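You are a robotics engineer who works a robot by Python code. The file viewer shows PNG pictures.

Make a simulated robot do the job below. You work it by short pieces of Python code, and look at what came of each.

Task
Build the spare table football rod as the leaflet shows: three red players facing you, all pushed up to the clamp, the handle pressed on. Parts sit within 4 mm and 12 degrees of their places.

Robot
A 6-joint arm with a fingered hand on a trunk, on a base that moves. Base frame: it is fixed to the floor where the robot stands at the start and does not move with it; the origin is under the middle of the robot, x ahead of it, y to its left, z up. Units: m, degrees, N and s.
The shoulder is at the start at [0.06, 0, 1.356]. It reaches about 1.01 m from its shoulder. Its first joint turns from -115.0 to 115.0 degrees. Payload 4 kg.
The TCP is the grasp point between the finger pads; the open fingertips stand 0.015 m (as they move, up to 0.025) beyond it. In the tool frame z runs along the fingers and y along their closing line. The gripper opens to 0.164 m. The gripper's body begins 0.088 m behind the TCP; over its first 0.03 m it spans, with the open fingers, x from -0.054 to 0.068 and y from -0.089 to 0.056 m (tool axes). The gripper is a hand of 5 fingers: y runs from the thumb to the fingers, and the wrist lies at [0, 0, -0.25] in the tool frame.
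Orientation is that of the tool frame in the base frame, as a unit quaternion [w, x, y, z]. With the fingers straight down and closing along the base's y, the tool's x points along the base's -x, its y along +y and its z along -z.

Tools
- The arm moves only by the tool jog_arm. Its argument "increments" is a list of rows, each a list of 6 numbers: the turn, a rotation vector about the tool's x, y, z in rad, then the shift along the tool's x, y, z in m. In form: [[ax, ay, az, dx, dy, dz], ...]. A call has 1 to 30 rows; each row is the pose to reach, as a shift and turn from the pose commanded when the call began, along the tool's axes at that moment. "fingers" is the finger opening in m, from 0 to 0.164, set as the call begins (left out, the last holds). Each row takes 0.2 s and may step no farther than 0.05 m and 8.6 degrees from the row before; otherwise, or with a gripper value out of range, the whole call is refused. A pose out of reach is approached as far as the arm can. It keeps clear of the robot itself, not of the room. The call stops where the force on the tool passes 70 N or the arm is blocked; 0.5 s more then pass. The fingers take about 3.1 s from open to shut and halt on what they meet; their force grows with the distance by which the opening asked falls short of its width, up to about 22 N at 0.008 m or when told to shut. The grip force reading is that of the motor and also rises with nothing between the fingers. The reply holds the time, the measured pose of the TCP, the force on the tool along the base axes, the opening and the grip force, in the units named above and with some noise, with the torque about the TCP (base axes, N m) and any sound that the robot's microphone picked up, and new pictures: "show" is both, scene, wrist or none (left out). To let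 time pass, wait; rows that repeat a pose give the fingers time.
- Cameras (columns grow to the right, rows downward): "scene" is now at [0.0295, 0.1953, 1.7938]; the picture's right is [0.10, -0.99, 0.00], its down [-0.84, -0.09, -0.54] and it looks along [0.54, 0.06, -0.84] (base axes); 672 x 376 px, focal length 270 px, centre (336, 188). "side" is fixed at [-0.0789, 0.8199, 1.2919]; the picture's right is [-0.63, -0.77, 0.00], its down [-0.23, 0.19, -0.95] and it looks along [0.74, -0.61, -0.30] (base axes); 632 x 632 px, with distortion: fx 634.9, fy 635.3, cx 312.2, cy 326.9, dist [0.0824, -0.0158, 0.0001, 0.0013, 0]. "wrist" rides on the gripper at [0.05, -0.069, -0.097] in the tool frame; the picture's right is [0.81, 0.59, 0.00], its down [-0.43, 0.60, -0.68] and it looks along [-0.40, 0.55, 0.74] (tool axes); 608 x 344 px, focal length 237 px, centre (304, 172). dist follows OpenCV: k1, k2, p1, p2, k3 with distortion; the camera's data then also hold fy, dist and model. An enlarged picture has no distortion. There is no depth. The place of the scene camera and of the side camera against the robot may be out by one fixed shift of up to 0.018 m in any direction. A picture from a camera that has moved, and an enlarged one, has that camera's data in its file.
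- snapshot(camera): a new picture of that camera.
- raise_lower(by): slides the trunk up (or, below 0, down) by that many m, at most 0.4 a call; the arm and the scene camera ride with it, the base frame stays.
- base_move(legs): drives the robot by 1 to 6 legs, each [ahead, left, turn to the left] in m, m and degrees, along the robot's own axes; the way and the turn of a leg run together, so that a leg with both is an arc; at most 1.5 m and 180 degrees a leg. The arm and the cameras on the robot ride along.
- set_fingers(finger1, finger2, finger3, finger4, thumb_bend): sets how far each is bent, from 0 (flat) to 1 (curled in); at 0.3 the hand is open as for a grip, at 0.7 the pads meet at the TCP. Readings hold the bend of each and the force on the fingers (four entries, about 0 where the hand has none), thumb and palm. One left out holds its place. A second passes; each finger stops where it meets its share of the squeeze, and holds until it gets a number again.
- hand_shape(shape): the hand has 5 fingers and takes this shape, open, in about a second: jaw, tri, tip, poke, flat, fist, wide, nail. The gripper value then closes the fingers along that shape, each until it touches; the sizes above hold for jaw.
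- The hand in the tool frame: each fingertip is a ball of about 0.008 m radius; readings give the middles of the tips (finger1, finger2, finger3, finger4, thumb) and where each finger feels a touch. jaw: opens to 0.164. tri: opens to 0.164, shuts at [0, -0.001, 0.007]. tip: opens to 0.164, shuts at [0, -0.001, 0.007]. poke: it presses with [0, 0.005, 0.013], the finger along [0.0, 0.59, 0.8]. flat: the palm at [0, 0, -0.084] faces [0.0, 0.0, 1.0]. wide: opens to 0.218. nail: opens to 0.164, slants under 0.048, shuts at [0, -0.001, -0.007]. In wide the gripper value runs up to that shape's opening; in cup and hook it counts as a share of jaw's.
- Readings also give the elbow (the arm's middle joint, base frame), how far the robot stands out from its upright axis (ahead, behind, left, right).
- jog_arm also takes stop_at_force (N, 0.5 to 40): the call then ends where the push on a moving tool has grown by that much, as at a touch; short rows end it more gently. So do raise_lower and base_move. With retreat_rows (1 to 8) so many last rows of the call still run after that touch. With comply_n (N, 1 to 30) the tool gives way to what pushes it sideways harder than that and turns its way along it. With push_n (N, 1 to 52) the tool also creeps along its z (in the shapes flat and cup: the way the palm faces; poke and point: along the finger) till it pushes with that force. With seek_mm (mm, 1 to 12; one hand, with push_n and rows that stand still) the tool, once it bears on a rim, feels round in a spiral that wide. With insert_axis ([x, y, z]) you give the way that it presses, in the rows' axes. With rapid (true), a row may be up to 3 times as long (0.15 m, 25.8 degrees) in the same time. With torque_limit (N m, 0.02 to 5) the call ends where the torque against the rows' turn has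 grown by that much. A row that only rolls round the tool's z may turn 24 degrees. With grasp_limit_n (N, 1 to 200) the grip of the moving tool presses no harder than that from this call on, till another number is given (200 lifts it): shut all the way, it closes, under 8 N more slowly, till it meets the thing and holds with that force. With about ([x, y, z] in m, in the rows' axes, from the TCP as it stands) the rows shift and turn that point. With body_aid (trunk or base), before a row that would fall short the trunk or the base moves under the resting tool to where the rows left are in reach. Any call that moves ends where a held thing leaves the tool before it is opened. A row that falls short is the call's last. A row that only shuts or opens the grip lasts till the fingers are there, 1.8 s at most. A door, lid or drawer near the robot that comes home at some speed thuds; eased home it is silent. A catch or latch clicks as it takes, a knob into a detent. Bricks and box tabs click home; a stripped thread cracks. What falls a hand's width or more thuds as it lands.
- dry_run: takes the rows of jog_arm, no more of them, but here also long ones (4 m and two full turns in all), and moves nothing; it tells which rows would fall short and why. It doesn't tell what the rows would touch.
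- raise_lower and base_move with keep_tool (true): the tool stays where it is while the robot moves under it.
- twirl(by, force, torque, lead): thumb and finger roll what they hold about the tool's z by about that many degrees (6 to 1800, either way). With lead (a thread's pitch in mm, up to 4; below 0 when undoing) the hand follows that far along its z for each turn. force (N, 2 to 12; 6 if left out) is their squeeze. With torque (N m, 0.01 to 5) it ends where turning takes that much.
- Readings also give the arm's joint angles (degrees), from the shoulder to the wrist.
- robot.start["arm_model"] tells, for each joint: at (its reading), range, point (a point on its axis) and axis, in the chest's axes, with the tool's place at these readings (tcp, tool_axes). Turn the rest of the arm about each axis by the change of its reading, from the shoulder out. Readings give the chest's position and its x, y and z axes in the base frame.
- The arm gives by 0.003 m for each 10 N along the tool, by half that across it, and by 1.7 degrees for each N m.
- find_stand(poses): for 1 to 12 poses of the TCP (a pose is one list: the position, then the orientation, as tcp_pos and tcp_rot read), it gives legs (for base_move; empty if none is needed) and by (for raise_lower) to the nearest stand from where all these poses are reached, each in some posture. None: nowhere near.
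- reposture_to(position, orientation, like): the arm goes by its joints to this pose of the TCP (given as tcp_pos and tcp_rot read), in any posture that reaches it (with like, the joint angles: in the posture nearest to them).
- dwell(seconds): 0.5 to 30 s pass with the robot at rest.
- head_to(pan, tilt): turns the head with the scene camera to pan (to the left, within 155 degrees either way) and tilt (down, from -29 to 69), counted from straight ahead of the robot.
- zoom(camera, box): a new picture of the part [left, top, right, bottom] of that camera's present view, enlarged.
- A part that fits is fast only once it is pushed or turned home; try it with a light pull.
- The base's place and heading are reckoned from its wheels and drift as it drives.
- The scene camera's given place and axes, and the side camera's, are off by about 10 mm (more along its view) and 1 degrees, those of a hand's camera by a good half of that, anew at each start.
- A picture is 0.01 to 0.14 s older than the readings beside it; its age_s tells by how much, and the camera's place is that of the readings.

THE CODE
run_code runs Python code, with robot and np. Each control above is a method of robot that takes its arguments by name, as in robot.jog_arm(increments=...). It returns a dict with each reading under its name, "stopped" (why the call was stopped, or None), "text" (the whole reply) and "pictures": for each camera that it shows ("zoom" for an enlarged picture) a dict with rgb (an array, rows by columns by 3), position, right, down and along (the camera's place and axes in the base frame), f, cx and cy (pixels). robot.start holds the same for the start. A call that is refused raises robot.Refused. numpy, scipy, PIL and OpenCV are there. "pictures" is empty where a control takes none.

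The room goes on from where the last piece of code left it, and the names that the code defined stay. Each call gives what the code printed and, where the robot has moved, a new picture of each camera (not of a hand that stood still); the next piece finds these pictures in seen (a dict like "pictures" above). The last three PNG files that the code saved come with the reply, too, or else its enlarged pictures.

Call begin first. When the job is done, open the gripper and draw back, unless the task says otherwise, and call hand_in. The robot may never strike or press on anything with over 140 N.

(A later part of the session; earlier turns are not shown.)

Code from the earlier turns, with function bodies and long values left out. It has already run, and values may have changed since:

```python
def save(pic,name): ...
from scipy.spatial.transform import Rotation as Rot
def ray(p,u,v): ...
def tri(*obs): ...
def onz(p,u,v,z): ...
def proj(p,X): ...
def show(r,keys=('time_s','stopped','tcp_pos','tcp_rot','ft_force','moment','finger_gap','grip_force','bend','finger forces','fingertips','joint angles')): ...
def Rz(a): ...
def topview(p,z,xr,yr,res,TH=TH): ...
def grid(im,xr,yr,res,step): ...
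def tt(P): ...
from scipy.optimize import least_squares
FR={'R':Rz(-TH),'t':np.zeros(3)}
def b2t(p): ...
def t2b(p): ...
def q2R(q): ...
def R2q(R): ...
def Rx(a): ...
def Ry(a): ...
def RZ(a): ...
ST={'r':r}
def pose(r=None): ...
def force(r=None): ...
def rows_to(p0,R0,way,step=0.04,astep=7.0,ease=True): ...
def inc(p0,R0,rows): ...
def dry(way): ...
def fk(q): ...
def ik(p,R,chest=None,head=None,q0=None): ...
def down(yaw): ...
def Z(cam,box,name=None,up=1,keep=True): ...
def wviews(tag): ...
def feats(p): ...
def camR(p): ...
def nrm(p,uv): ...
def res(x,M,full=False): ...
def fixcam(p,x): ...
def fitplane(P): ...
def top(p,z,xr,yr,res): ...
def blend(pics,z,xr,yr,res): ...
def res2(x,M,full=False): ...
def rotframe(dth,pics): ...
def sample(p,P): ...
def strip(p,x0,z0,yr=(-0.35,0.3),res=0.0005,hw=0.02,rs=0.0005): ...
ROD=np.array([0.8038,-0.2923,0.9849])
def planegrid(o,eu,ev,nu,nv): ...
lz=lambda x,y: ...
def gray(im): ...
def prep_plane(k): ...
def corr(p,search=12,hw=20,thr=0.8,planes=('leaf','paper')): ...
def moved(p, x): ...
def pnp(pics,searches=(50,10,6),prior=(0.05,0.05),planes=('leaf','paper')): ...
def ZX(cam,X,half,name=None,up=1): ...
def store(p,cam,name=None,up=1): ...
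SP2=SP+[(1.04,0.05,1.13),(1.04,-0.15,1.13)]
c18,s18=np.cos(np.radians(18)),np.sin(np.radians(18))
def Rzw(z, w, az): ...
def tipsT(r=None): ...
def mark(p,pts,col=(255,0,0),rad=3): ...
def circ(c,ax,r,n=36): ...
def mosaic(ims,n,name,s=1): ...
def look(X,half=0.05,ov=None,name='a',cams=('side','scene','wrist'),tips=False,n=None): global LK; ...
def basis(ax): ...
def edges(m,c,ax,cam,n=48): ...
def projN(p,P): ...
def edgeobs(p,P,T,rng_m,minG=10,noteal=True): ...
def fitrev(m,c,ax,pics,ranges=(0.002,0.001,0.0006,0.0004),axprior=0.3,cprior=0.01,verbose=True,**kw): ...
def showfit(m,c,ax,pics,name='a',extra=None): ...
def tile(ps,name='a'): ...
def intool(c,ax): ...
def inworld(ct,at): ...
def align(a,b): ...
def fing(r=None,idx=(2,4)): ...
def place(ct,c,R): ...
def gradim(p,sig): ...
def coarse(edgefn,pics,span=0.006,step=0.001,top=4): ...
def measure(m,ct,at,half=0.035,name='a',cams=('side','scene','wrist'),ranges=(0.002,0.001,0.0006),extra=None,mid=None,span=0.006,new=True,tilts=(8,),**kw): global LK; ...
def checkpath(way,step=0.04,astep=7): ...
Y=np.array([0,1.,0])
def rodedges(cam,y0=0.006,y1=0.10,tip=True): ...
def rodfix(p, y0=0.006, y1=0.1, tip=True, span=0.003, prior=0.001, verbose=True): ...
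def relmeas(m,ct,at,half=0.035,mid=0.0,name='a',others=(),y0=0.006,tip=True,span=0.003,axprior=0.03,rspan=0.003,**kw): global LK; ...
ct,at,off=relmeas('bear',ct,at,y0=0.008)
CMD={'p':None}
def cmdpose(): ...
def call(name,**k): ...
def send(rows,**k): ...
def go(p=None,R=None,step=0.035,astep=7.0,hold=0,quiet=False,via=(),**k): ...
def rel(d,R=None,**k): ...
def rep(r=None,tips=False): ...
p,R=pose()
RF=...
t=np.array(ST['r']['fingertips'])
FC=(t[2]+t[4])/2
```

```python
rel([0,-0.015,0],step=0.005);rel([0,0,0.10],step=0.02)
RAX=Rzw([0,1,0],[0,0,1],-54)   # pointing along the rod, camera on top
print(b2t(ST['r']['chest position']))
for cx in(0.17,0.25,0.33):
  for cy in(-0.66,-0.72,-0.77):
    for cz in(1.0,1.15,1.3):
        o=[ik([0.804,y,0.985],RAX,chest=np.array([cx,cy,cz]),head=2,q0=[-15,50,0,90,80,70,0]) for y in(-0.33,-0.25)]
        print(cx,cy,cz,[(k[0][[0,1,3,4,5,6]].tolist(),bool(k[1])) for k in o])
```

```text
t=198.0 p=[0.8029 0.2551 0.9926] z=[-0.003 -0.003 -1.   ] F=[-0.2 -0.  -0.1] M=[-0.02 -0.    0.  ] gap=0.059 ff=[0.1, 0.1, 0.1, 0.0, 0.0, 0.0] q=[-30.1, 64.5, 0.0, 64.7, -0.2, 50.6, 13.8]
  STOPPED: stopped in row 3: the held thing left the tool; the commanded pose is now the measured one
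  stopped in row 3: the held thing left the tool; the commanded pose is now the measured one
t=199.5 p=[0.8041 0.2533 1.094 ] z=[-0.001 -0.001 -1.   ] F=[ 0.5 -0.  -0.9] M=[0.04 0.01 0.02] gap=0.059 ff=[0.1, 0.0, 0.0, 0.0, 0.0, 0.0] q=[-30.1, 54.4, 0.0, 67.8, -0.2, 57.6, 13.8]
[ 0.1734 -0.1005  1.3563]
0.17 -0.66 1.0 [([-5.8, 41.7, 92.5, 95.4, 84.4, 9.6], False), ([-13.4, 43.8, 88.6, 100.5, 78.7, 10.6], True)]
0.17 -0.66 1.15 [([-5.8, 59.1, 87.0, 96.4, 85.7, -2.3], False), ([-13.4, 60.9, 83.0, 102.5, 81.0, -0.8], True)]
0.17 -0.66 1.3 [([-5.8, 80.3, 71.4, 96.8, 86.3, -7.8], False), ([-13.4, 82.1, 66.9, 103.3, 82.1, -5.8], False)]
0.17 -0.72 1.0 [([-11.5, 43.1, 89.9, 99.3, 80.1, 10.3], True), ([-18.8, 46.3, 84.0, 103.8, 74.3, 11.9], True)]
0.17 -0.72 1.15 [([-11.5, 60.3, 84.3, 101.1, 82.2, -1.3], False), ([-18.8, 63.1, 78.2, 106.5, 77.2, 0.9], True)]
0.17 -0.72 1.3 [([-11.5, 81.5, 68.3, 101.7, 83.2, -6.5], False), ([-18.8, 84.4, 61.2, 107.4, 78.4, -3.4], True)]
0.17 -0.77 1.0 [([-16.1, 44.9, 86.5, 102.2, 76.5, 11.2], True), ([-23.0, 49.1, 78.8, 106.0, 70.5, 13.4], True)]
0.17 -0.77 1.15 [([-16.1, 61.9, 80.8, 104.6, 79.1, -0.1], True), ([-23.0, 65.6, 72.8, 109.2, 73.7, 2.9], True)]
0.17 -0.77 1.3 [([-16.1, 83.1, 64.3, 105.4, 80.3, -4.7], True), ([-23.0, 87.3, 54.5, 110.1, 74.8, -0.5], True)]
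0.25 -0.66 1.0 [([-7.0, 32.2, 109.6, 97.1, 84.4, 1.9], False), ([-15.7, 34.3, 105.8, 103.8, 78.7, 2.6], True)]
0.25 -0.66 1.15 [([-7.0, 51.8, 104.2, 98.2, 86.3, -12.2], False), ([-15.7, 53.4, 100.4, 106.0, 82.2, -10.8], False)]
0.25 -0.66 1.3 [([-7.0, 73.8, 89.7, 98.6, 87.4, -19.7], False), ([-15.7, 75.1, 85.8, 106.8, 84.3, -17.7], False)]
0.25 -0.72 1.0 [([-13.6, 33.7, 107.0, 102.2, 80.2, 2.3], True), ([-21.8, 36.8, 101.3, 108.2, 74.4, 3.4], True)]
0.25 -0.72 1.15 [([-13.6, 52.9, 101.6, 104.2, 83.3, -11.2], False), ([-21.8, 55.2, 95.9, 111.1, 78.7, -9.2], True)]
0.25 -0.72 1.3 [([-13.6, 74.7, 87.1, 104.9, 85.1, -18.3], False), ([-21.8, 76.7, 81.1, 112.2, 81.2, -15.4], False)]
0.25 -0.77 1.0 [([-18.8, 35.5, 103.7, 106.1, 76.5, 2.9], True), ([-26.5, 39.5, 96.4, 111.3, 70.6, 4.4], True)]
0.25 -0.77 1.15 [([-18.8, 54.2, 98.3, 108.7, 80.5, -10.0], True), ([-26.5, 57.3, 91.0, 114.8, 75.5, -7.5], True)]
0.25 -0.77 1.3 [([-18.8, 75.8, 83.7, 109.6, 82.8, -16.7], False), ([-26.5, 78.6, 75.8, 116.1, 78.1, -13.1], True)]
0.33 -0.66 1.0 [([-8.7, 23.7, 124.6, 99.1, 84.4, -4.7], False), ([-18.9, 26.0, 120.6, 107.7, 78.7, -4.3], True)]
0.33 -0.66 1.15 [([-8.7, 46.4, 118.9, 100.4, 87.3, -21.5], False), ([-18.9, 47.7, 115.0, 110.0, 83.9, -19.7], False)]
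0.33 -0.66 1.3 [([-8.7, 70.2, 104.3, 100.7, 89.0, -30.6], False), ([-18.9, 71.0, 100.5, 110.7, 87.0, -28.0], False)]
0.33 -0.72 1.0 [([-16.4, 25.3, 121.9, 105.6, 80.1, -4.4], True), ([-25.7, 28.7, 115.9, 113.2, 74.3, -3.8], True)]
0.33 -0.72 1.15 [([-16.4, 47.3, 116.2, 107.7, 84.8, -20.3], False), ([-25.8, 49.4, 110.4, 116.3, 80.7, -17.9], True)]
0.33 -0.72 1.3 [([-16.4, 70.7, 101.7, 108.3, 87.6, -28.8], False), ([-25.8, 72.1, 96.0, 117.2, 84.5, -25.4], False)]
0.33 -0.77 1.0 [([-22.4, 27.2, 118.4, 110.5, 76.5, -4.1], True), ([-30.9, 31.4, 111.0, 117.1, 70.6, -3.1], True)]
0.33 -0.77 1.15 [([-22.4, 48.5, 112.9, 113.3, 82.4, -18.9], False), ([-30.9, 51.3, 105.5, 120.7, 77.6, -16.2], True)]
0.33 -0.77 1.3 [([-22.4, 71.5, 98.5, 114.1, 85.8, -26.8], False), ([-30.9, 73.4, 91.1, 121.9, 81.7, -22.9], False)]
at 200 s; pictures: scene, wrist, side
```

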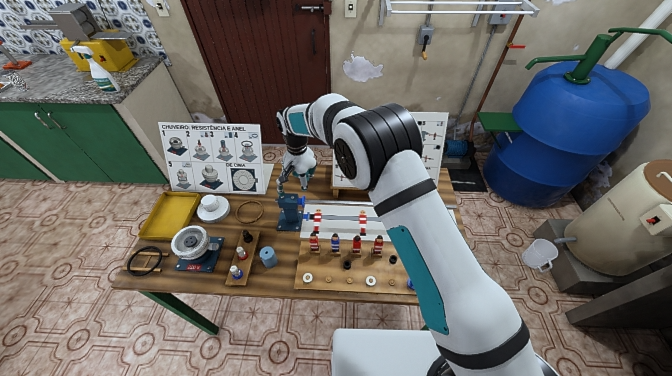

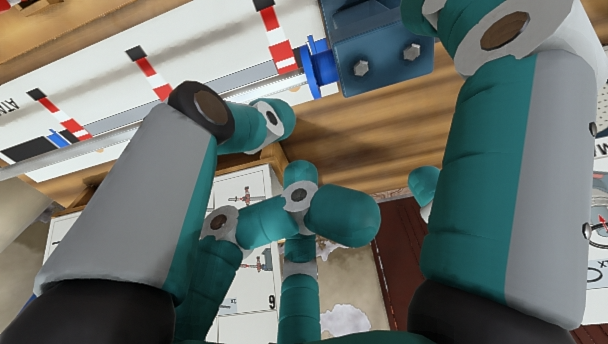

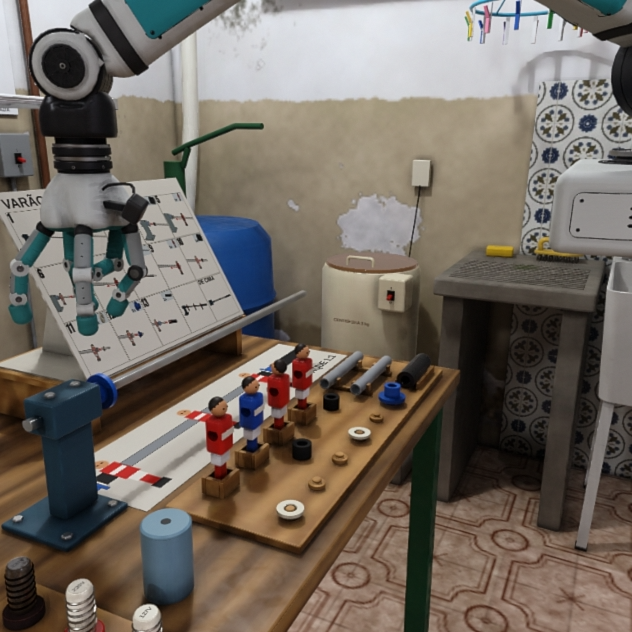

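```python
call('hand_shape',shape='jaw')
W1=np.array([0.5635,0.2285,0.872]);RD=down(-90)
go([0.5635,0.2285,1.06],RD,fingers=0.046,via=[(np.array([0.66,0.23,1.10]),RD)])
call('dwell',seconds=1.5);rep(tips=True)
go([0.5635,0.2285,0.91],RD,step=0.02)
go([0.5635,0.2285,0.8775],RD,step=0.004,stop_at_force=4);call('dwell',seconds=0.5);rep()
print(tipsT())
look(W1,0.04,circ(W1,[0,0,1],0.016),tips=True)
```

```text
t=203.4 p=[0.5636 0.2281 1.0585] z=[ 0.  0. -1.] F=[-0.5  0.7  0.2] M=[-0.03  0.01 -0.01] gap=0.0455 ff=[0.1, 0.1, 0.0, 0.0, 0.0, 0.0] q=[-43.0, 32.1, 0.0, 116.0, -0.1, 31.5, 44.8]
t=204.9 p=[0.5639 0.2278 1.0581] z=[ 0.  0. -1.] F=[ 0.2 -0.4 -0.1] M=[0.01 0.   0.  ] gap=0.0455 ff=[0.1, 0.1, 0.1, 0.1, 0.0, 0.0] q=[-43.0, 32.2, 0.0, 116.0, -0.1, 31.5, 44.8]
  bend=[0.59, 0.59, 0.59, 0.59, 0.59] tips=[[0.0295, -0.0083, 0.0066], [0.0183, 0.0248, 0.0076], [-0.0181, 0.0237, 0.0074], [-0.0301, -0.0087, 0.007], [-0.0005, -0.0309, 0.0072]] touch=None meanF=[-0.03  0.06 -0.05]
t=206.9 p=[0.5636 0.2269 0.9085] z=[ 0.  0. -1.] F=[ 0.4 -0.6  0. ] M=[-0.    0.01  0.01] gap=0.0455 ff=[0.0, 0.0, 0.0, 0.0, 0.0, 0.0] q=[-42.9, 53.3, 0.0, 108.8, -0.2, 17.5, 44.8]
t=209.1 p=[0.5628 0.2283 0.8768] z=[ 0.  0. -1.] F=[ 0.7 -0.3  0. ] M=[ 0.    0.   -0.05] gap=0.0455 ff=[0.1, 0.1, 0.0, 0.0, 0.0, 0.0] q=[-42.9, 58.2, 0.0, 106.1, -0.2, 15.4, 44.8]
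t=209.6 p=[0.5626 0.2283 0.8768] z=[-0.001  0.002 -1.   ] F=[ 0.1 -0.7 -0.1] M=[ 0.01 -0.    0.  ] gap=0.0455 ff=[0.0, 0.1, 0.1, 0.0, 0.0, 0.0] q=[-42.9, 58.2, 0.0, 106.1, -0.2, 15.4, 44.8] meanF=[ 0.09 -0.07  0.12]
[[0.5543 0.2578 0.8703]
 [0.5874 0.2466 0.8692]
 [0.5863 0.2102 0.8693]
 [0.5539 0.1982 0.8698]
 [0.5317 0.2278 0.8696]]
at 210 s; pictures: scene, wrist, side, a.png
```

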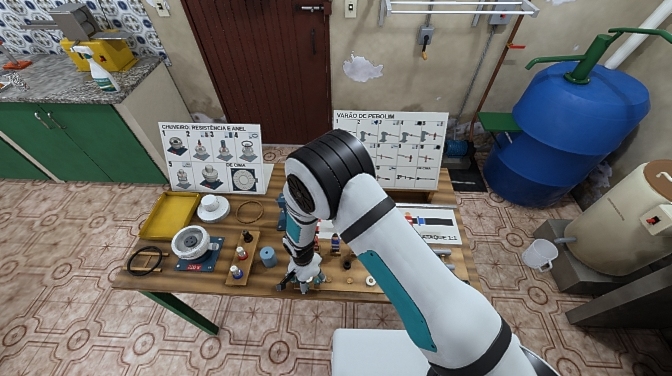

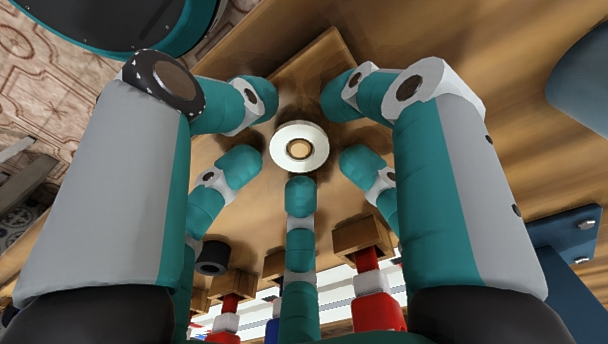

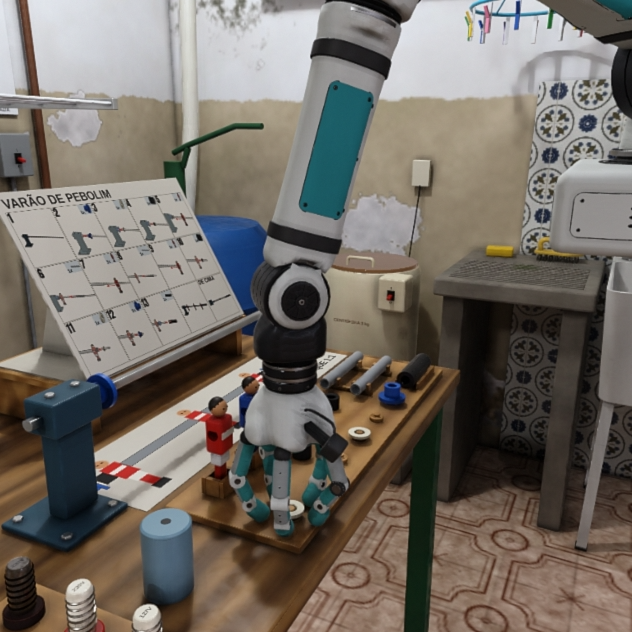

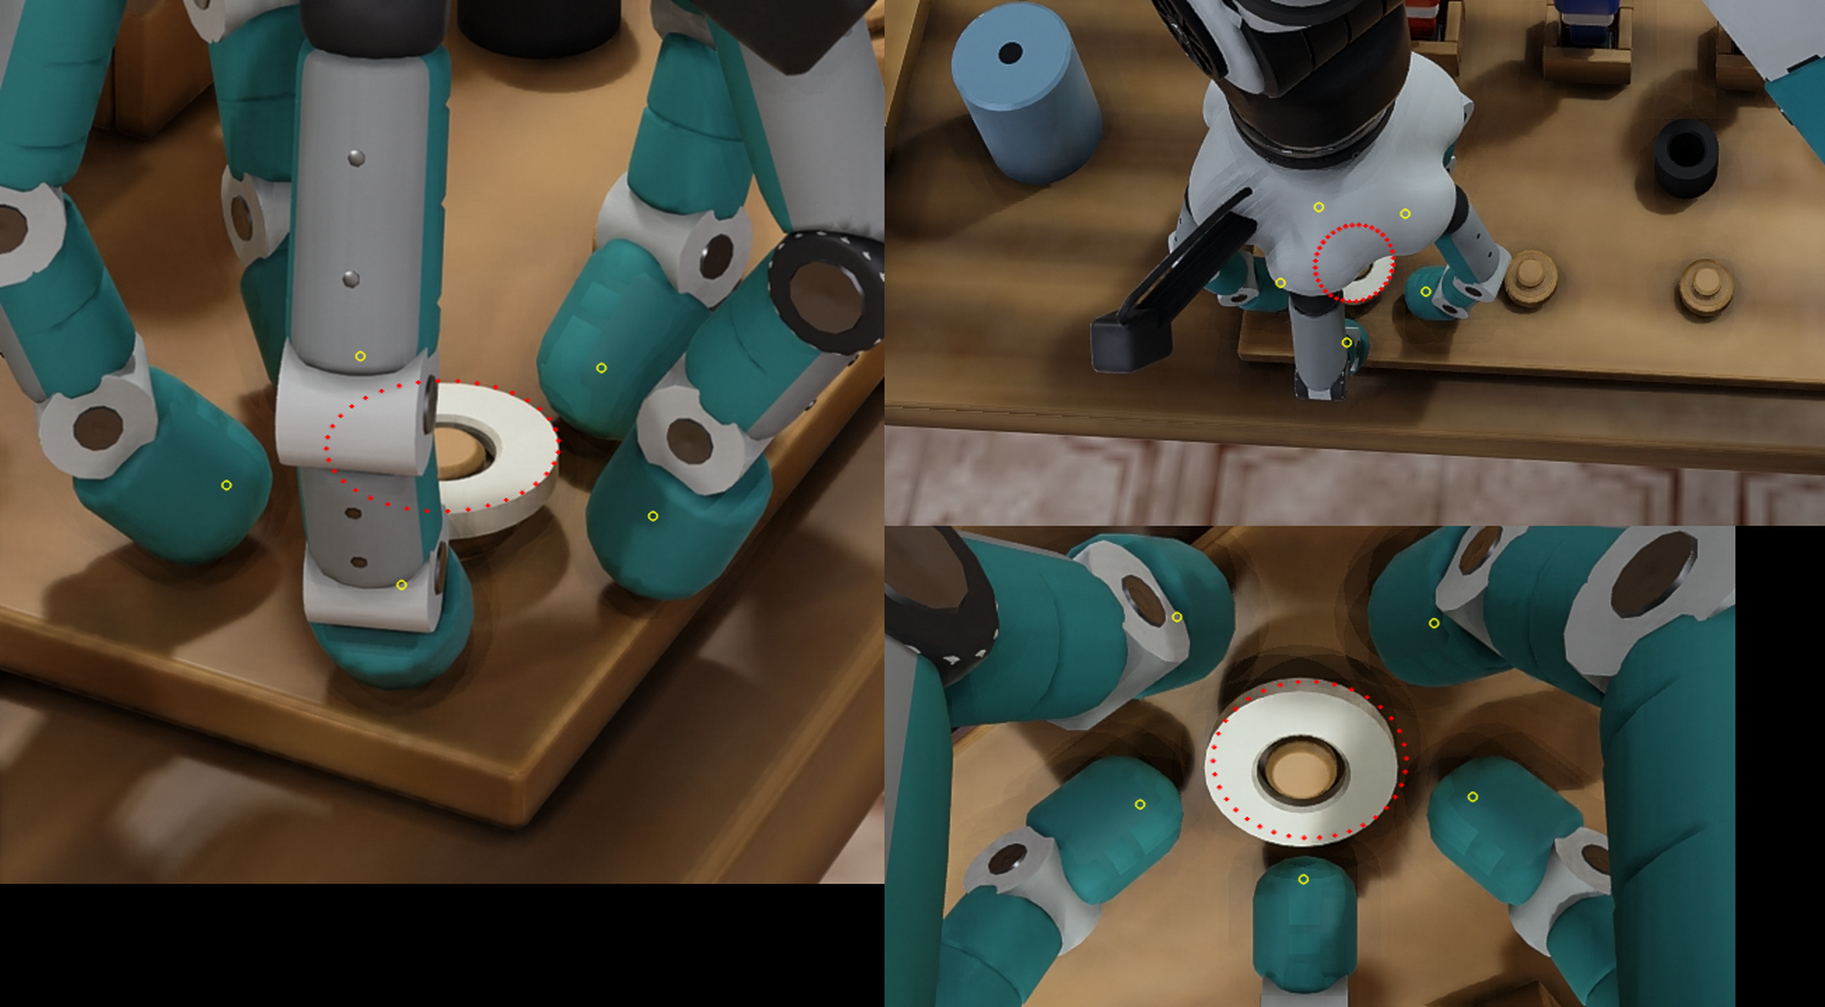

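```python
rel([0.0008,0,0.0006],quiet=True)
go(hold=2,fingers=0.0,grasp_limit_n=10);rep(tips=True)
call('dwell',seconds=1);rep(tips=True)
ct,at=intool(W1,np.array([0,0,1.]))
rel([0,0,0.016],step=0.004);call('dwell',seconds=0.6);rep(tips=True)
ct,at=measure('wash',ct,at,span=0.004)
```

```text
t=211.6 p=[0.5643 0.2287 0.8782] z=[ 0.002  0.001 -1.   ] F=[-0.4  0.1  0.3] M=[ 0.02 -0.01 -0.02] gap=0.0248 ff=[10.3, 9.2, 9.8, 10.3, 9.3, 0.0] q=[-42.8, 58.2, 0.0, 106.0, -0.2, 15.5, 44.7] meanF=[ 0.02 -0.11  0.28]
t=211.6 p=[0.5643 0.2287 0.8782] z=[ 0.002  0.001 -1.   ] F=[-0.4  0.1  0.3] M=[ 0.02 -0.01 -0.02] gap=0.0248 ff=[10.3, 9.2, 9.8, 10.3, 9.3, 0.0] q=[-42.8, 58.2, 0.0, 106.0, -0.2, 15.5, 44.7]
  bend=[0.64, 0.64, 0.64, 0.64, 0.64] tips=[[0.0196, -0.0058, 0.0072], [0.0112, 0.0165, 0.0063], [-0.0125, 0.0161, 0.0073], [-0.0192, -0.0065, 0.0069], [-0.0002, -0.0208, 0.0057]] touch=[[0.0155, -0.005, 0.007], [0.0087, 0.0113, 0.0063], [-0.0099, 0.0117, 0.007], [-0.014, -0.0057, 0.0072], [0.0004, -0.0148, 0.006]] meanF=[ 0.02 -0.11  0.28]
t=212.6 p=[0.5643 0.2287 0.8783] z=[ 0.002  0.001 -1.   ] F=[ 0.2 -0.3  0.2] M=[ 0.03  0.01 -0.01] gap=0.0248 ff=[10.2, 9.2, 9.7, 10.3, 9.3, 0.0] q=[-42.8, 58.2, 0.0, 106.0, -0.2, 15.5, 44.7]
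  bend=[0.64, 0.64, 0.64, 0.64, 0.64] tips=[[0.0196, -0.0058, 0.0072], [0.0112, 0.0165, 0.0063], [-0.0125, 0.0161, 0.0073], [-0.0192, -0.0065, 0.0069], [-0.0002, -0.0208, 0.0057]] touch=[[0.0155, -0.0047, 0.0073], [0.0087, 0.011, 0.0052], [-0.0089, 0.0122, 0.0061], [-0.0138, -0.0052, 0.007], [0.0002, -0.0153, 0.0059]] meanF=[-0.   -0.17  0.02]
t=213.9 p=[0.5638 0.2289 0.8933] z=[ 0.  0. -1.] F=[-0.9  0.3 -0.8] M=[-0.02  0.01 -0.01] gap=0.0248 ff=[10.3, 9.1, 9.6, 10.3, 9.3, 0.0] q=[-42.9, 55.8, 0.0, 107.3, -0.2, 16.5, 44.8]
t=214.5 p=[0.5641 0.2288 0.8936] z=[ 0.002  0.001 -1.   ] F=[ 0.9  0.3 -0.4] M=[-0.   -0.01  0.  ] gap=0.0248 ff=[10.4, 9.1, 9.7, 10.3, 9.2, 0.0] q=[-42.9, 55.8, 0.0, 107.4, -0.2, 16.5, 44.8]
  bend=[0.64, 0.64, 0.64, 0.64, 0.64] tips=[[0.0196, -0.0058, 0.0072], [0.0112, 0.0165, 0.0063], [-0.0125, 0.0161, 0.0073], [-0.0192, -0.0065, 0.0069], [-0.0002, -0.0208, 0.0057]] touch=[[0.0149, -0.0049, 0.0072], [0.009, 0.0121, 0.0067], [-0.01, 0.0116, 0.0068], [-0.0142, -0.0049, 0.0062], [0.0003, -0.0152, 0.0058]] meanF=[-0.12 -0.22  0.34]
fit [0.5668 0.2273 0.8845] [0.1485 0.0211 0.9887] n [41, 16, 47] med 0.15
in tool [-0.0015  0.0027  0.0092] [ 0.0225  0.1501 -0.9884] moved mm [-1.3  3.6  2.9] deg 8.6
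at 215 s; pictures: scene, wrist, side, a.png
```

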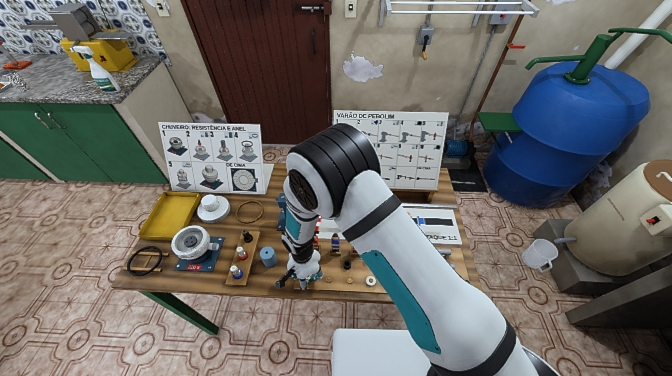

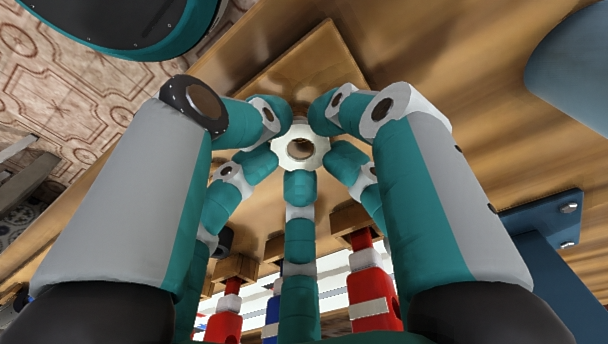

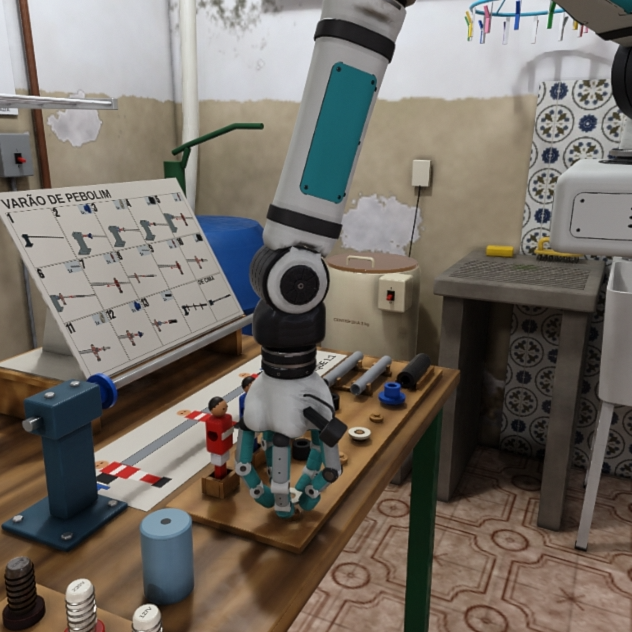

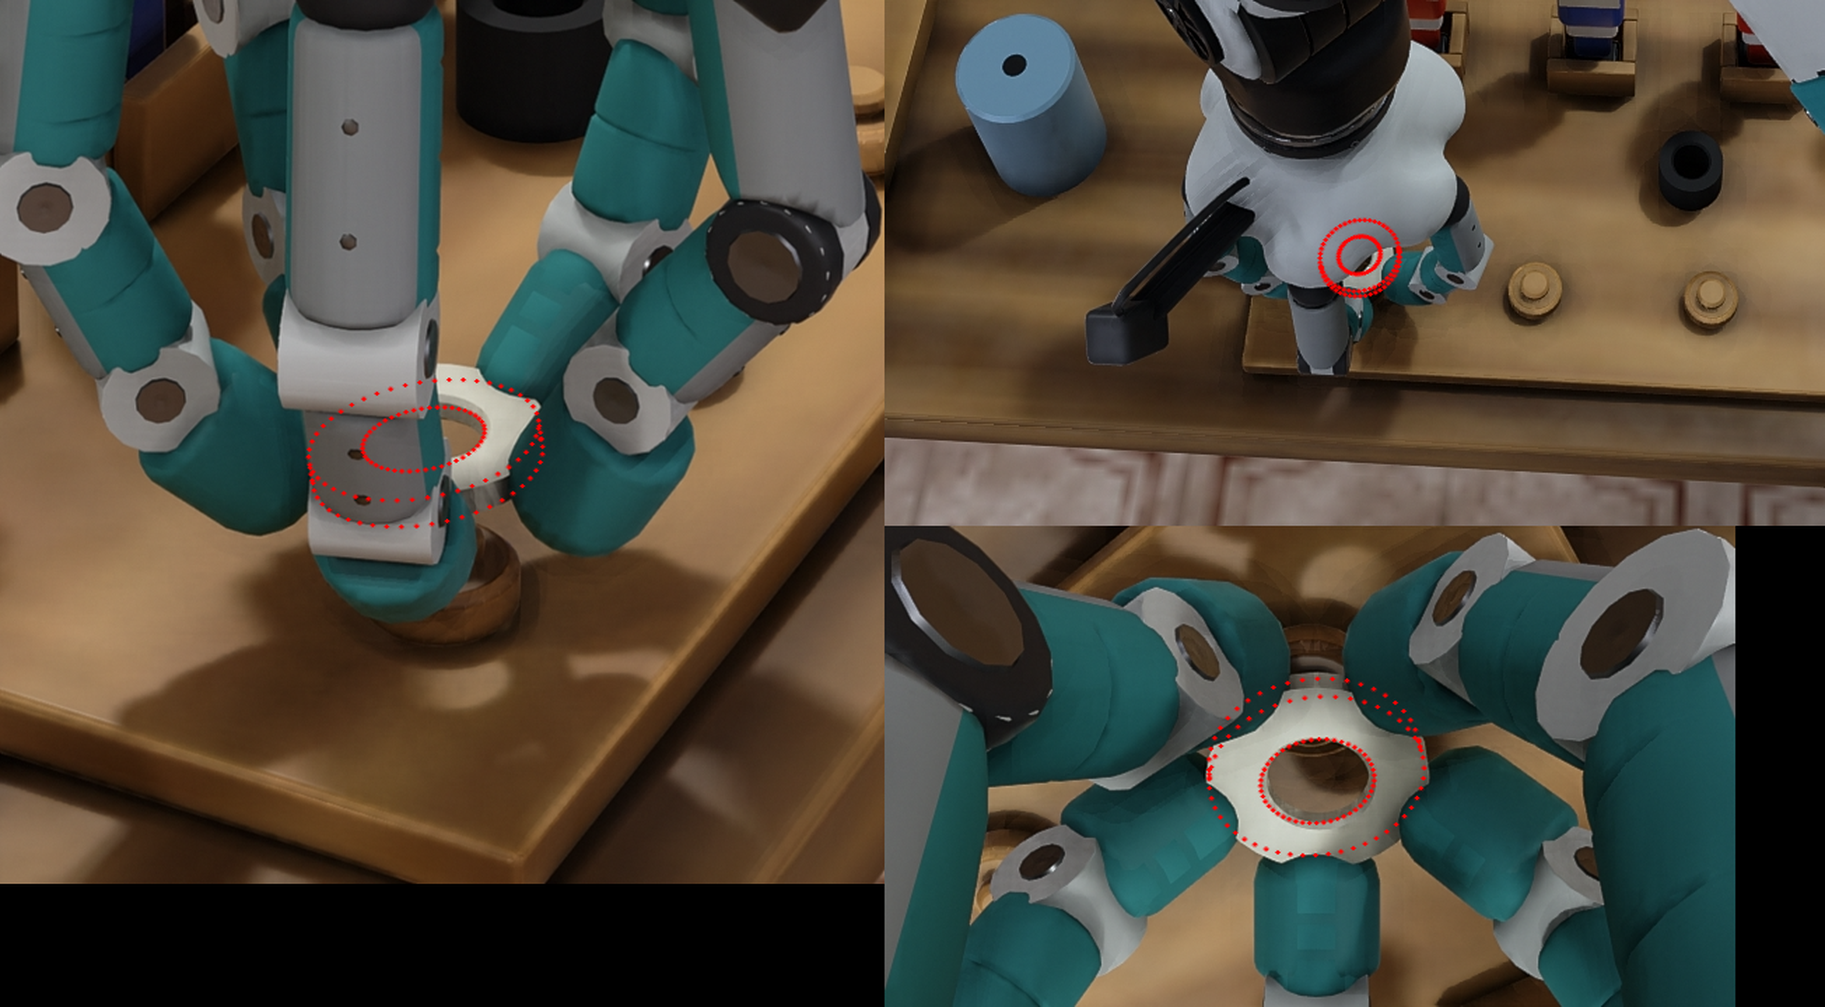

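```python
def touchfit():
    T=np.array([t for t in ST['r']['touch'] if t is not None]);A=np.c_[np.ones(len(T)),T[:,:2]];a=np.linalg.lstsq(A,T[:,2],rcond=None)[0]
    s=np.linalg.lstsq(np.c_[2*T[:,:2],np.ones(len(T))],(T[:,:2]**2).sum(1),rcond=None)[0];print('touch centre',s[:2],'z',a[0].round(4),'tilt deg',np.degrees(a[1:]).round(1),'R',np.sqrt(s[2]+s[:2]@s[:2]).round(4));return np.array([s[0],s[1],a[0]])
m=touchfit();ct=m-[0,0,0.002];at=np.array([0,0,-1.])
def basepose():
    x,y,h=ST['r']['robot x, y, heading'];p=b2t([x,y,0]);return p[0],p[1],h+np.degrees(np.arctan2(FR['R'][1,0],FR['R'][0,0]))
def drive(X,Yy,head=None,**k):
    x,y,h=basepose();d=RZ(-h)@np.array([X-x,Yy-y,0]);legs=[[float(d[0]),float(d[1]),0.0]]
    if head is not None and abs(head-h)>0.7: legs.append([0,0,float(head-h)])
    r=call('base_move',legs=legs,**k);rep();print('base',np.round(basepose(),4));return r
def reloc(apply=True,pts=SP2,searches=(70,12,6)):
    call('dwell',seconds=1.0)
    p0=store(robot.snapshot(camera='scene')['pictures']['scene'],'scene');pics=[]
    for X in pts:
        u,v=proj(p0,X)
        if 0<u<672 and 0<v<376: pics.append(ZX('scene',X,0.1))
    def mv(p,x):
        q=dict(p);Q=Rz(x[2]);c=np.array([0.8,-0.2,0]);q['position']=Q@(p['position']-c)+c+[x[0],x[1],0]
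        for k in('right','down','along'): q[k]=Q@p[k]
        return q
    x=np.zeros(3)
    for se in searches:
        C=[corr(mv(p,x),se) for p in pics]
        def f(x):
            o=[]
            for p,c in zip(pics,C):
                q=mv(p,x);d=(c[:,:3]-q['position'])@camR(q);o.append(((d[:,:2]-c[:,3:5]*d[:,2:3])*1000).ravel())
            return np.concatenate(o)
        for sc in(5,0.7): x=least_squares(f,x,loss='cauchy',f_scale=sc,x_scale=0.01).x
    e=f(x);print('reloc n',len(e)//2,'med mm',np.median(abs(e)).round(2),'shift mm',(x[:2]*1000).round(1),'yaw',np.degrees(x[2]).round(3))
    if apply and len(e)>40:
        Q=Rz(x[2]);c=np.array([0.8,-0.2,0]);FR['t']=Q@(FR['t']-c)+c+[x[0],x[1],0];FR['R']=Q@FR['R'];print('base',np.round(basepose(),4))
    return x
go([0.5635,0.2285,1.08],RD,step=0.03)
go([0.62,-0.22,1.10],down(-54),step=0.04)
reloc(apply=False);print(basepose())
```

```text
touch centre [ 0.0002 -0.    ] z 0.0065 tilt deg [1.3 1.5] R 0.0153
t=216.4 p=[0.5644 0.2274 1.081 ] z=[ 0.002  0.001 -1.   ] F=[-0.5  0.4 -0.4] M=[-0.03  0.01 -0.02] gap=0.0251 ff=[11.0, 9.0, 9.7, 10.6, 9.3, 0.1] q=[-43.0, 29.3, 0.0, 116.4, -0.1, 34.0, 44.8]
t=219.3 p=[ 0.6206 -0.2212  1.0994] z=[ 0.    -0.003 -1.   ] F=[-0.2  0.3  0.4] M=[-0.01  0.03  0.01] gap=0.0252 ff=[11.0, 8.0, 10.2, 10.0, 9.2, 0.1] q=[18.7, 20.1, 0.0, 127.8, 0.1, 31.8, -52.8]
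reloc n 494 med mm 0.02 shift mm [-0.   0.2] yaw -0.004
(np.float64(0.16408340296614768), np.float64(-0.10358748414286742), np.float64(1.8441622980018408))
at 220 s; pictures: scene, wrist, side, 423_zoom.png, 425_zoom.png, 427_zoom.png
```

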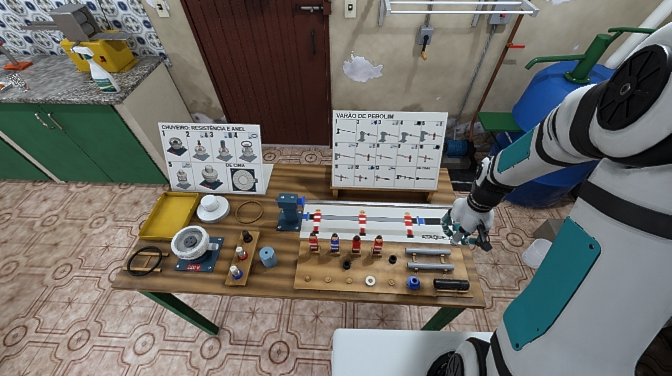

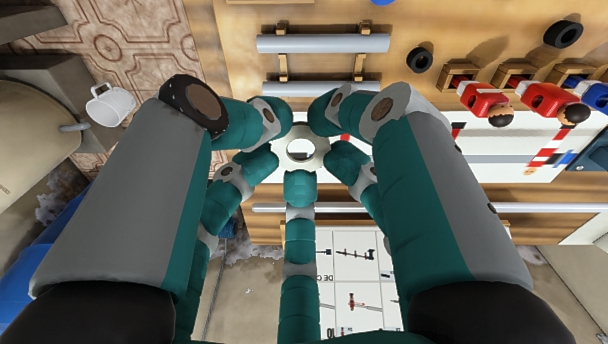

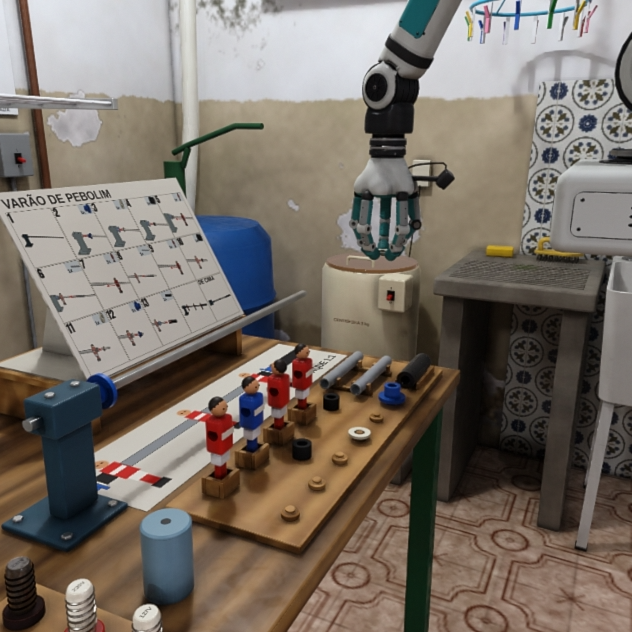

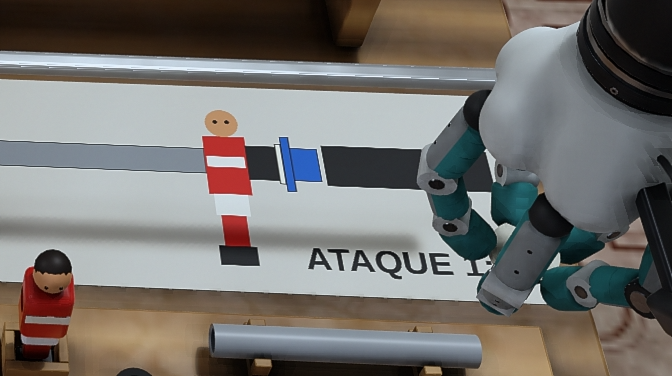

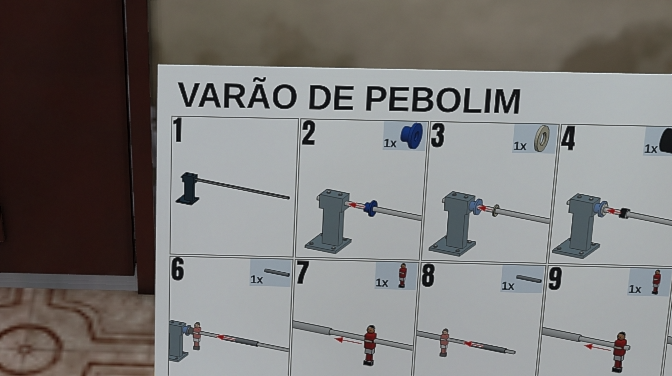

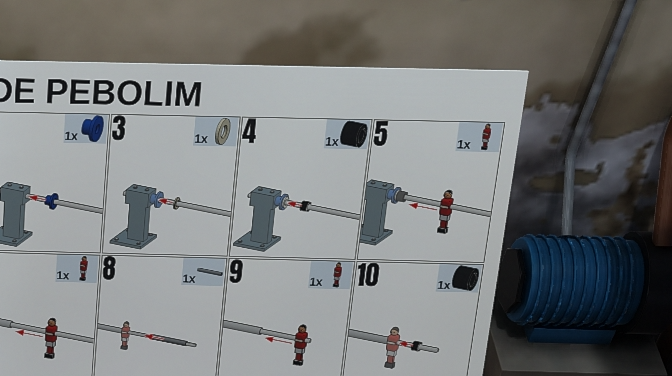

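```python
go([0.62,-0.31,1.10],down(-54))
drive(0.15,-0.45,keep_tool=True)
drive(0.16,-0.765,keep_tool=True)
touchfit()
print(ST['r']['stands out'])
```

```text
t=221.8 p=[ 0.6198 -0.3109  1.0985] z=[-0.     0.003 -1.   ] F=[-1.3  0.3 -0.2] M=[-0.03  0.03 -0.03] gap=0.0252 ff=[11.1, 7.9, 10.0, 10.1, 9.4, 0.1] q=[30.0, 24.0, 0.0, 121.4, 0.5, 34.4, -64.9]
t=229.3 p=[ 0.622  -0.3093  1.0999] z=[ 0.001  0.002 -1.   ] F=[-0.   0.2  0. ] M=[-0.    0.01  0.04] gap=0.0253 ff=[11.0, 9.2, 10.3, 10.4, 9.1, 0.0] q=[-17.0, 23.1, 0.0, 123.2, 0.2, 33.6, -17.7]
base [ 0.1505 -0.4517  1.6442]
t=236.2 p=[ 0.6176 -0.3057  1.0996] z=[ 0.  0. -1.] F=[1.  0.1 1.1] M=[ 0.01  0.   -0.01] gap=0.0257 ff=[11.9, 8.8, 10.6, 10.7, 9.0, 0.1] q=[-46.7, 43.2, 0.0, 87.8, 0.1, 48.9, 12.2]
base [ 0.1604 -0.7624  1.8442]
touch centre [ 0.0001 -0.0002] z 0.0066 tilt deg [-1.1 -0.3] R 0.0154
[0.538, 0.337, 0.505, 0.308]
at 236 s; pictures: scene, wrist, side
```

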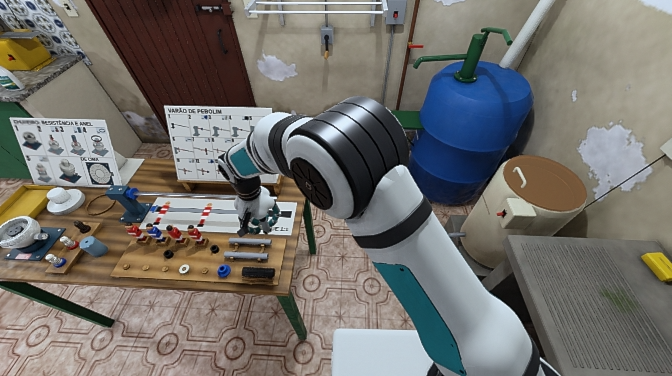

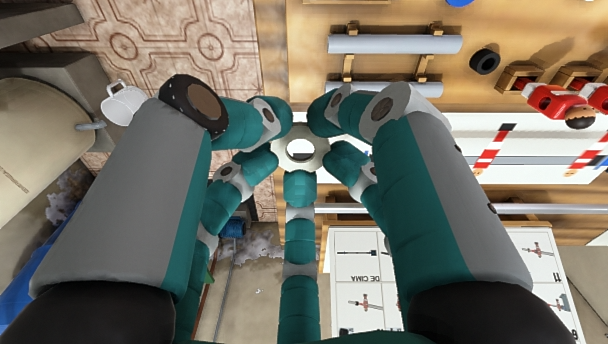

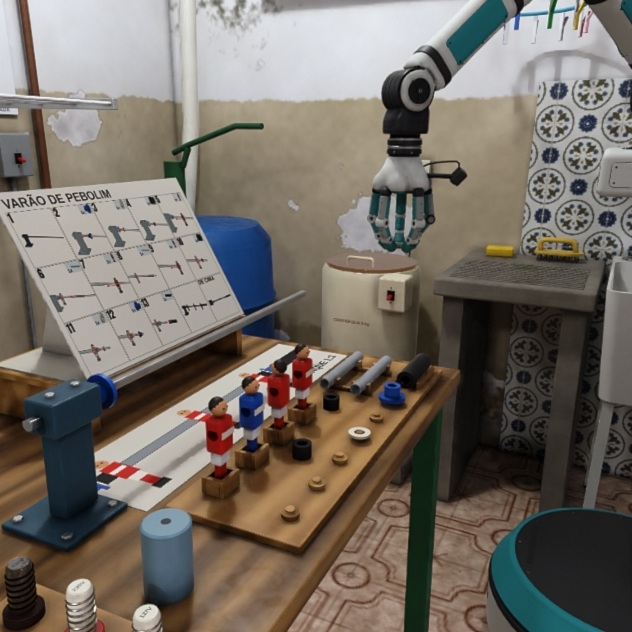

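```python
R60=Rx(-30)@RAX
way=[(np.array([0.72,-0.36,1.06]),R60)]
checkpath(way)
go(*way[0],step=0.03,astep=6)
r=call('raise_lower',by=-0.29,keep_tool=True);rep();print(b2t(r['chest position']))
touchfit()
reloc()
look(pose()[0],0.12)
```

```text
min [-44.2  43.9   0.   87.2   6.   47.9  -3.9] max [-18.   55.1   0.   97.5  92.4  54.6  11.2] maxstep [2.5 1.1 0.  1.2 6.3 1.3 1.3]
t=241.1 p=[ 0.7208 -0.3611  1.0597] z=[ 0.002  0.867 -0.498] F=[-0.   1.2  0. ] M=[0.   0.   0.01] gap=0.0255 ff=[11.7, 9.4, 10.4, 11.4, 8.9, 0.0] q=[-18.0, 54.7, 0.0, 98.1, 92.7, 54.7, -4.6]
t=245.9 p=[ 0.7202 -0.361   1.0617] z=[ 0.002  0.868 -0.496] F=[ 0.  -0.2 -0.1] M=[ 0.    0.   -0.04] gap=0.0249 ff=[11.1, 8.6, 9.8, 10.6, 8.1, 0.0] q=[-17.9, 22.7, 0.0, 100.9, 73.0, 58.5, 30.3]
[ 0.1611 -0.7604  1.0672]
touch centre [ 0.0007 -0.    ] z 0.0065 tilt deg [-1.6 -0.3] R 0.0153
reloc n 435 med mm 0.12 shift mm [ 1.7 -3. ] yaw -0.219
base [ 0.16   -0.7628  1.6255]
at 247 s; pictures: scene, wrist, side, a.png
```

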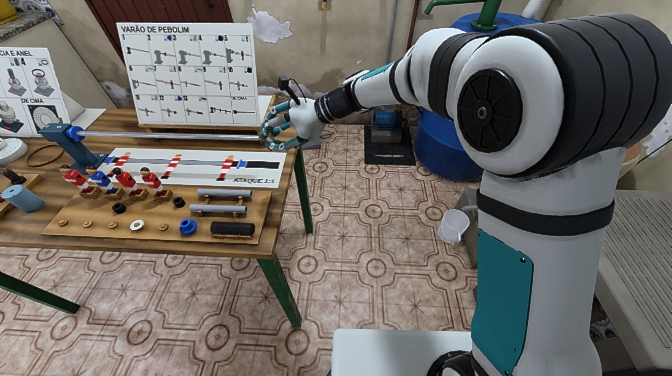

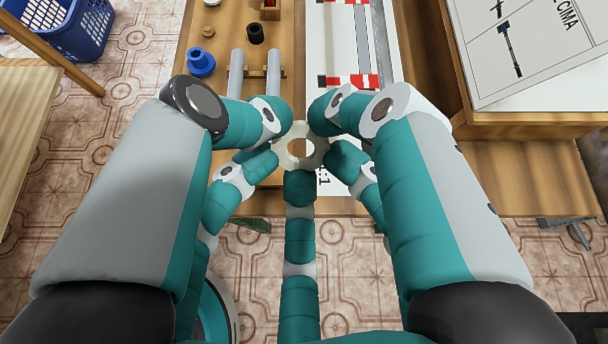

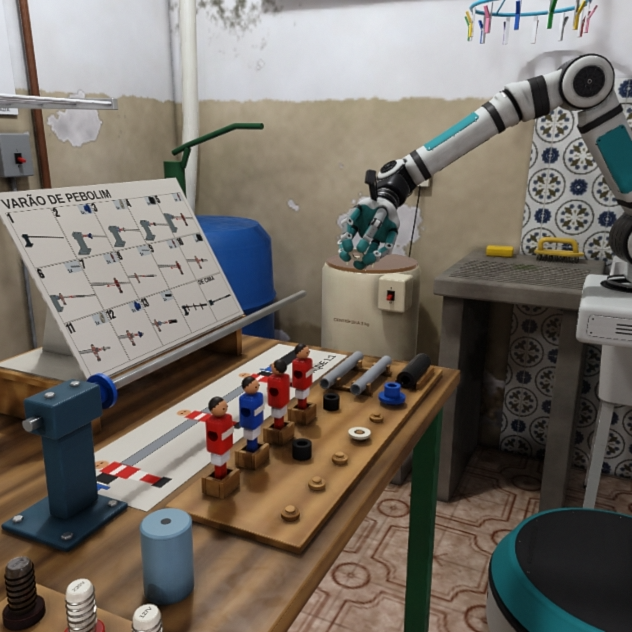

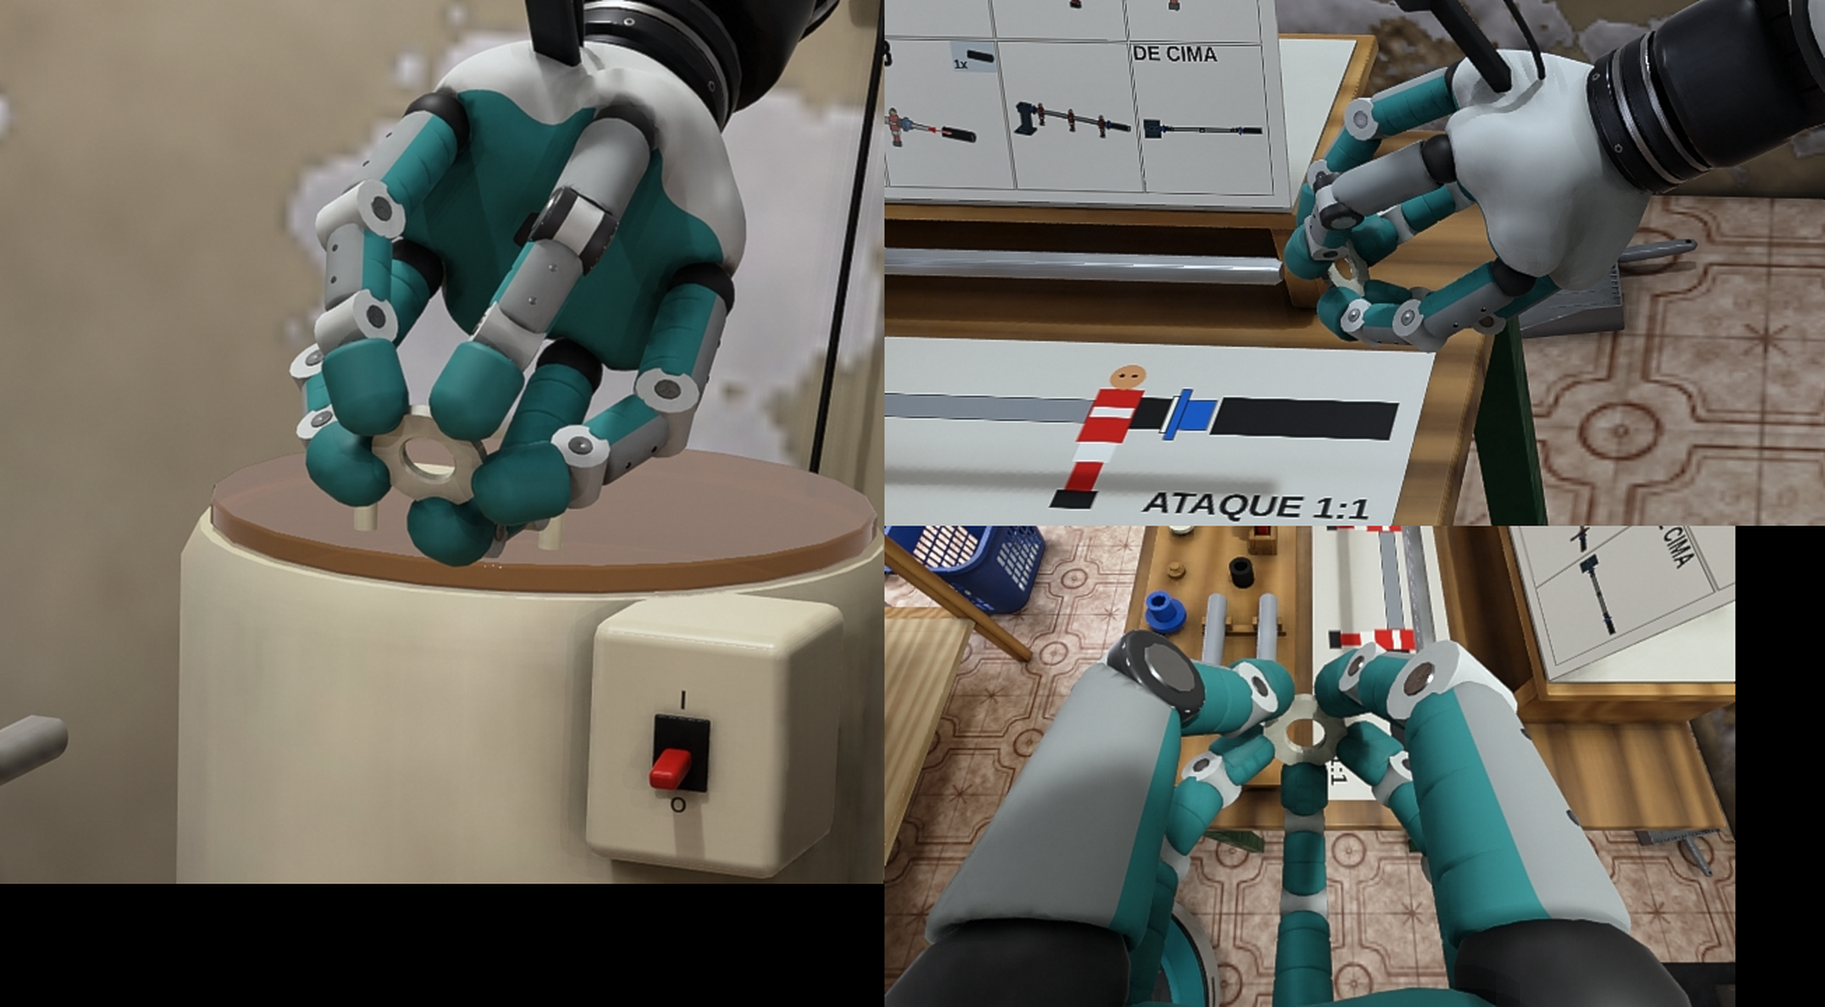

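```python
ct=np.array([0.0004,0,0.0085]);at=np.array([0,0,1.])
way=[(place(ct,ROD+[0,-0.035,0],RAX),RAX),(place(ct,ROD+[0,-0.014,0],RAX),RAX)]
checkpath(way)
go(*way[0],step=0.02,astep=5)
go(*way[1],step=0.005,stop_at_force=4);call('dwell',seconds=0.6);rep()
ct,at=measure('wash',ct,at,half=0.03,span=0.004,extra=np.vstack([circ(ROD+[0,s,0],Y,0.007,20) for s in(0.004,0.04,0.08)]),tilts=(),axprior=0.02)
print((inworld(ct,at)[0]-ROD)*1000)
```

```text
min [-16.7  28.1   0.   82.5  80.6  61.4   6.2] max [-14.8  53.2   0.   99.2 103.5  78.7  23. ] maxstep [1.9 6.6 0.  5.3 6.6 4.6 6.1]
t=248.5 p=[ 0.8021 -0.3353  0.985 ] z=[-0.004  1.     0.001] F=[ 0.2 -0.2  0. ] M=[ 0.01 -0.04  0.  ] gap=0.0246 ff=[11.0, 9.0, 8.9, 10.3, 8.0, 0.0] q=[-14.9, 52.0, 0.0, 84.7, 102.2, 79.0, 6.1]
t=249.8 p=[ 0.8029 -0.3121  0.9837] z=[-0.004  1.     0.001] F=[ 0.1  0.  -0.3] M=[-0.01 -0.02 -0.01] gap=0.0248 ff=[11.2, 9.1, 9.5, 11.0, 8.1, 0.1] q=[-16.8, 52.8, 0.0, 83.0, 103.5, 77.5, 6.7]
t=250.4 p=[ 0.803  -0.3153  0.9855] z=[-0.002  1.     0.002] F=[-0.8 -0.8  0. ] M=[ 0.04 -0.01 -0.01] gap=0.0248 ff=[11.2, 9.1, 9.6, 11.0, 8.1, 0.1] q=[-16.7, 52.8, 0.0, 83.1, 103.5, 77.5, 6.6] meanF=[ 0.45 -0.08 -0.14]
fit [ 0.8045 -0.3054  0.9845] [0.0127 0.9997 0.0218] n [31, 42, 54] med 0.207
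in tool [0.0007 0.0017 0.0098] [ 0.0235 -0.008   0.9997] moved mm [0.3 1.7 1.3] deg 1.4
[  0.659  -13.1259  -0.3521]
at 250 s; pictures: scene, wrist, side, a.png
```

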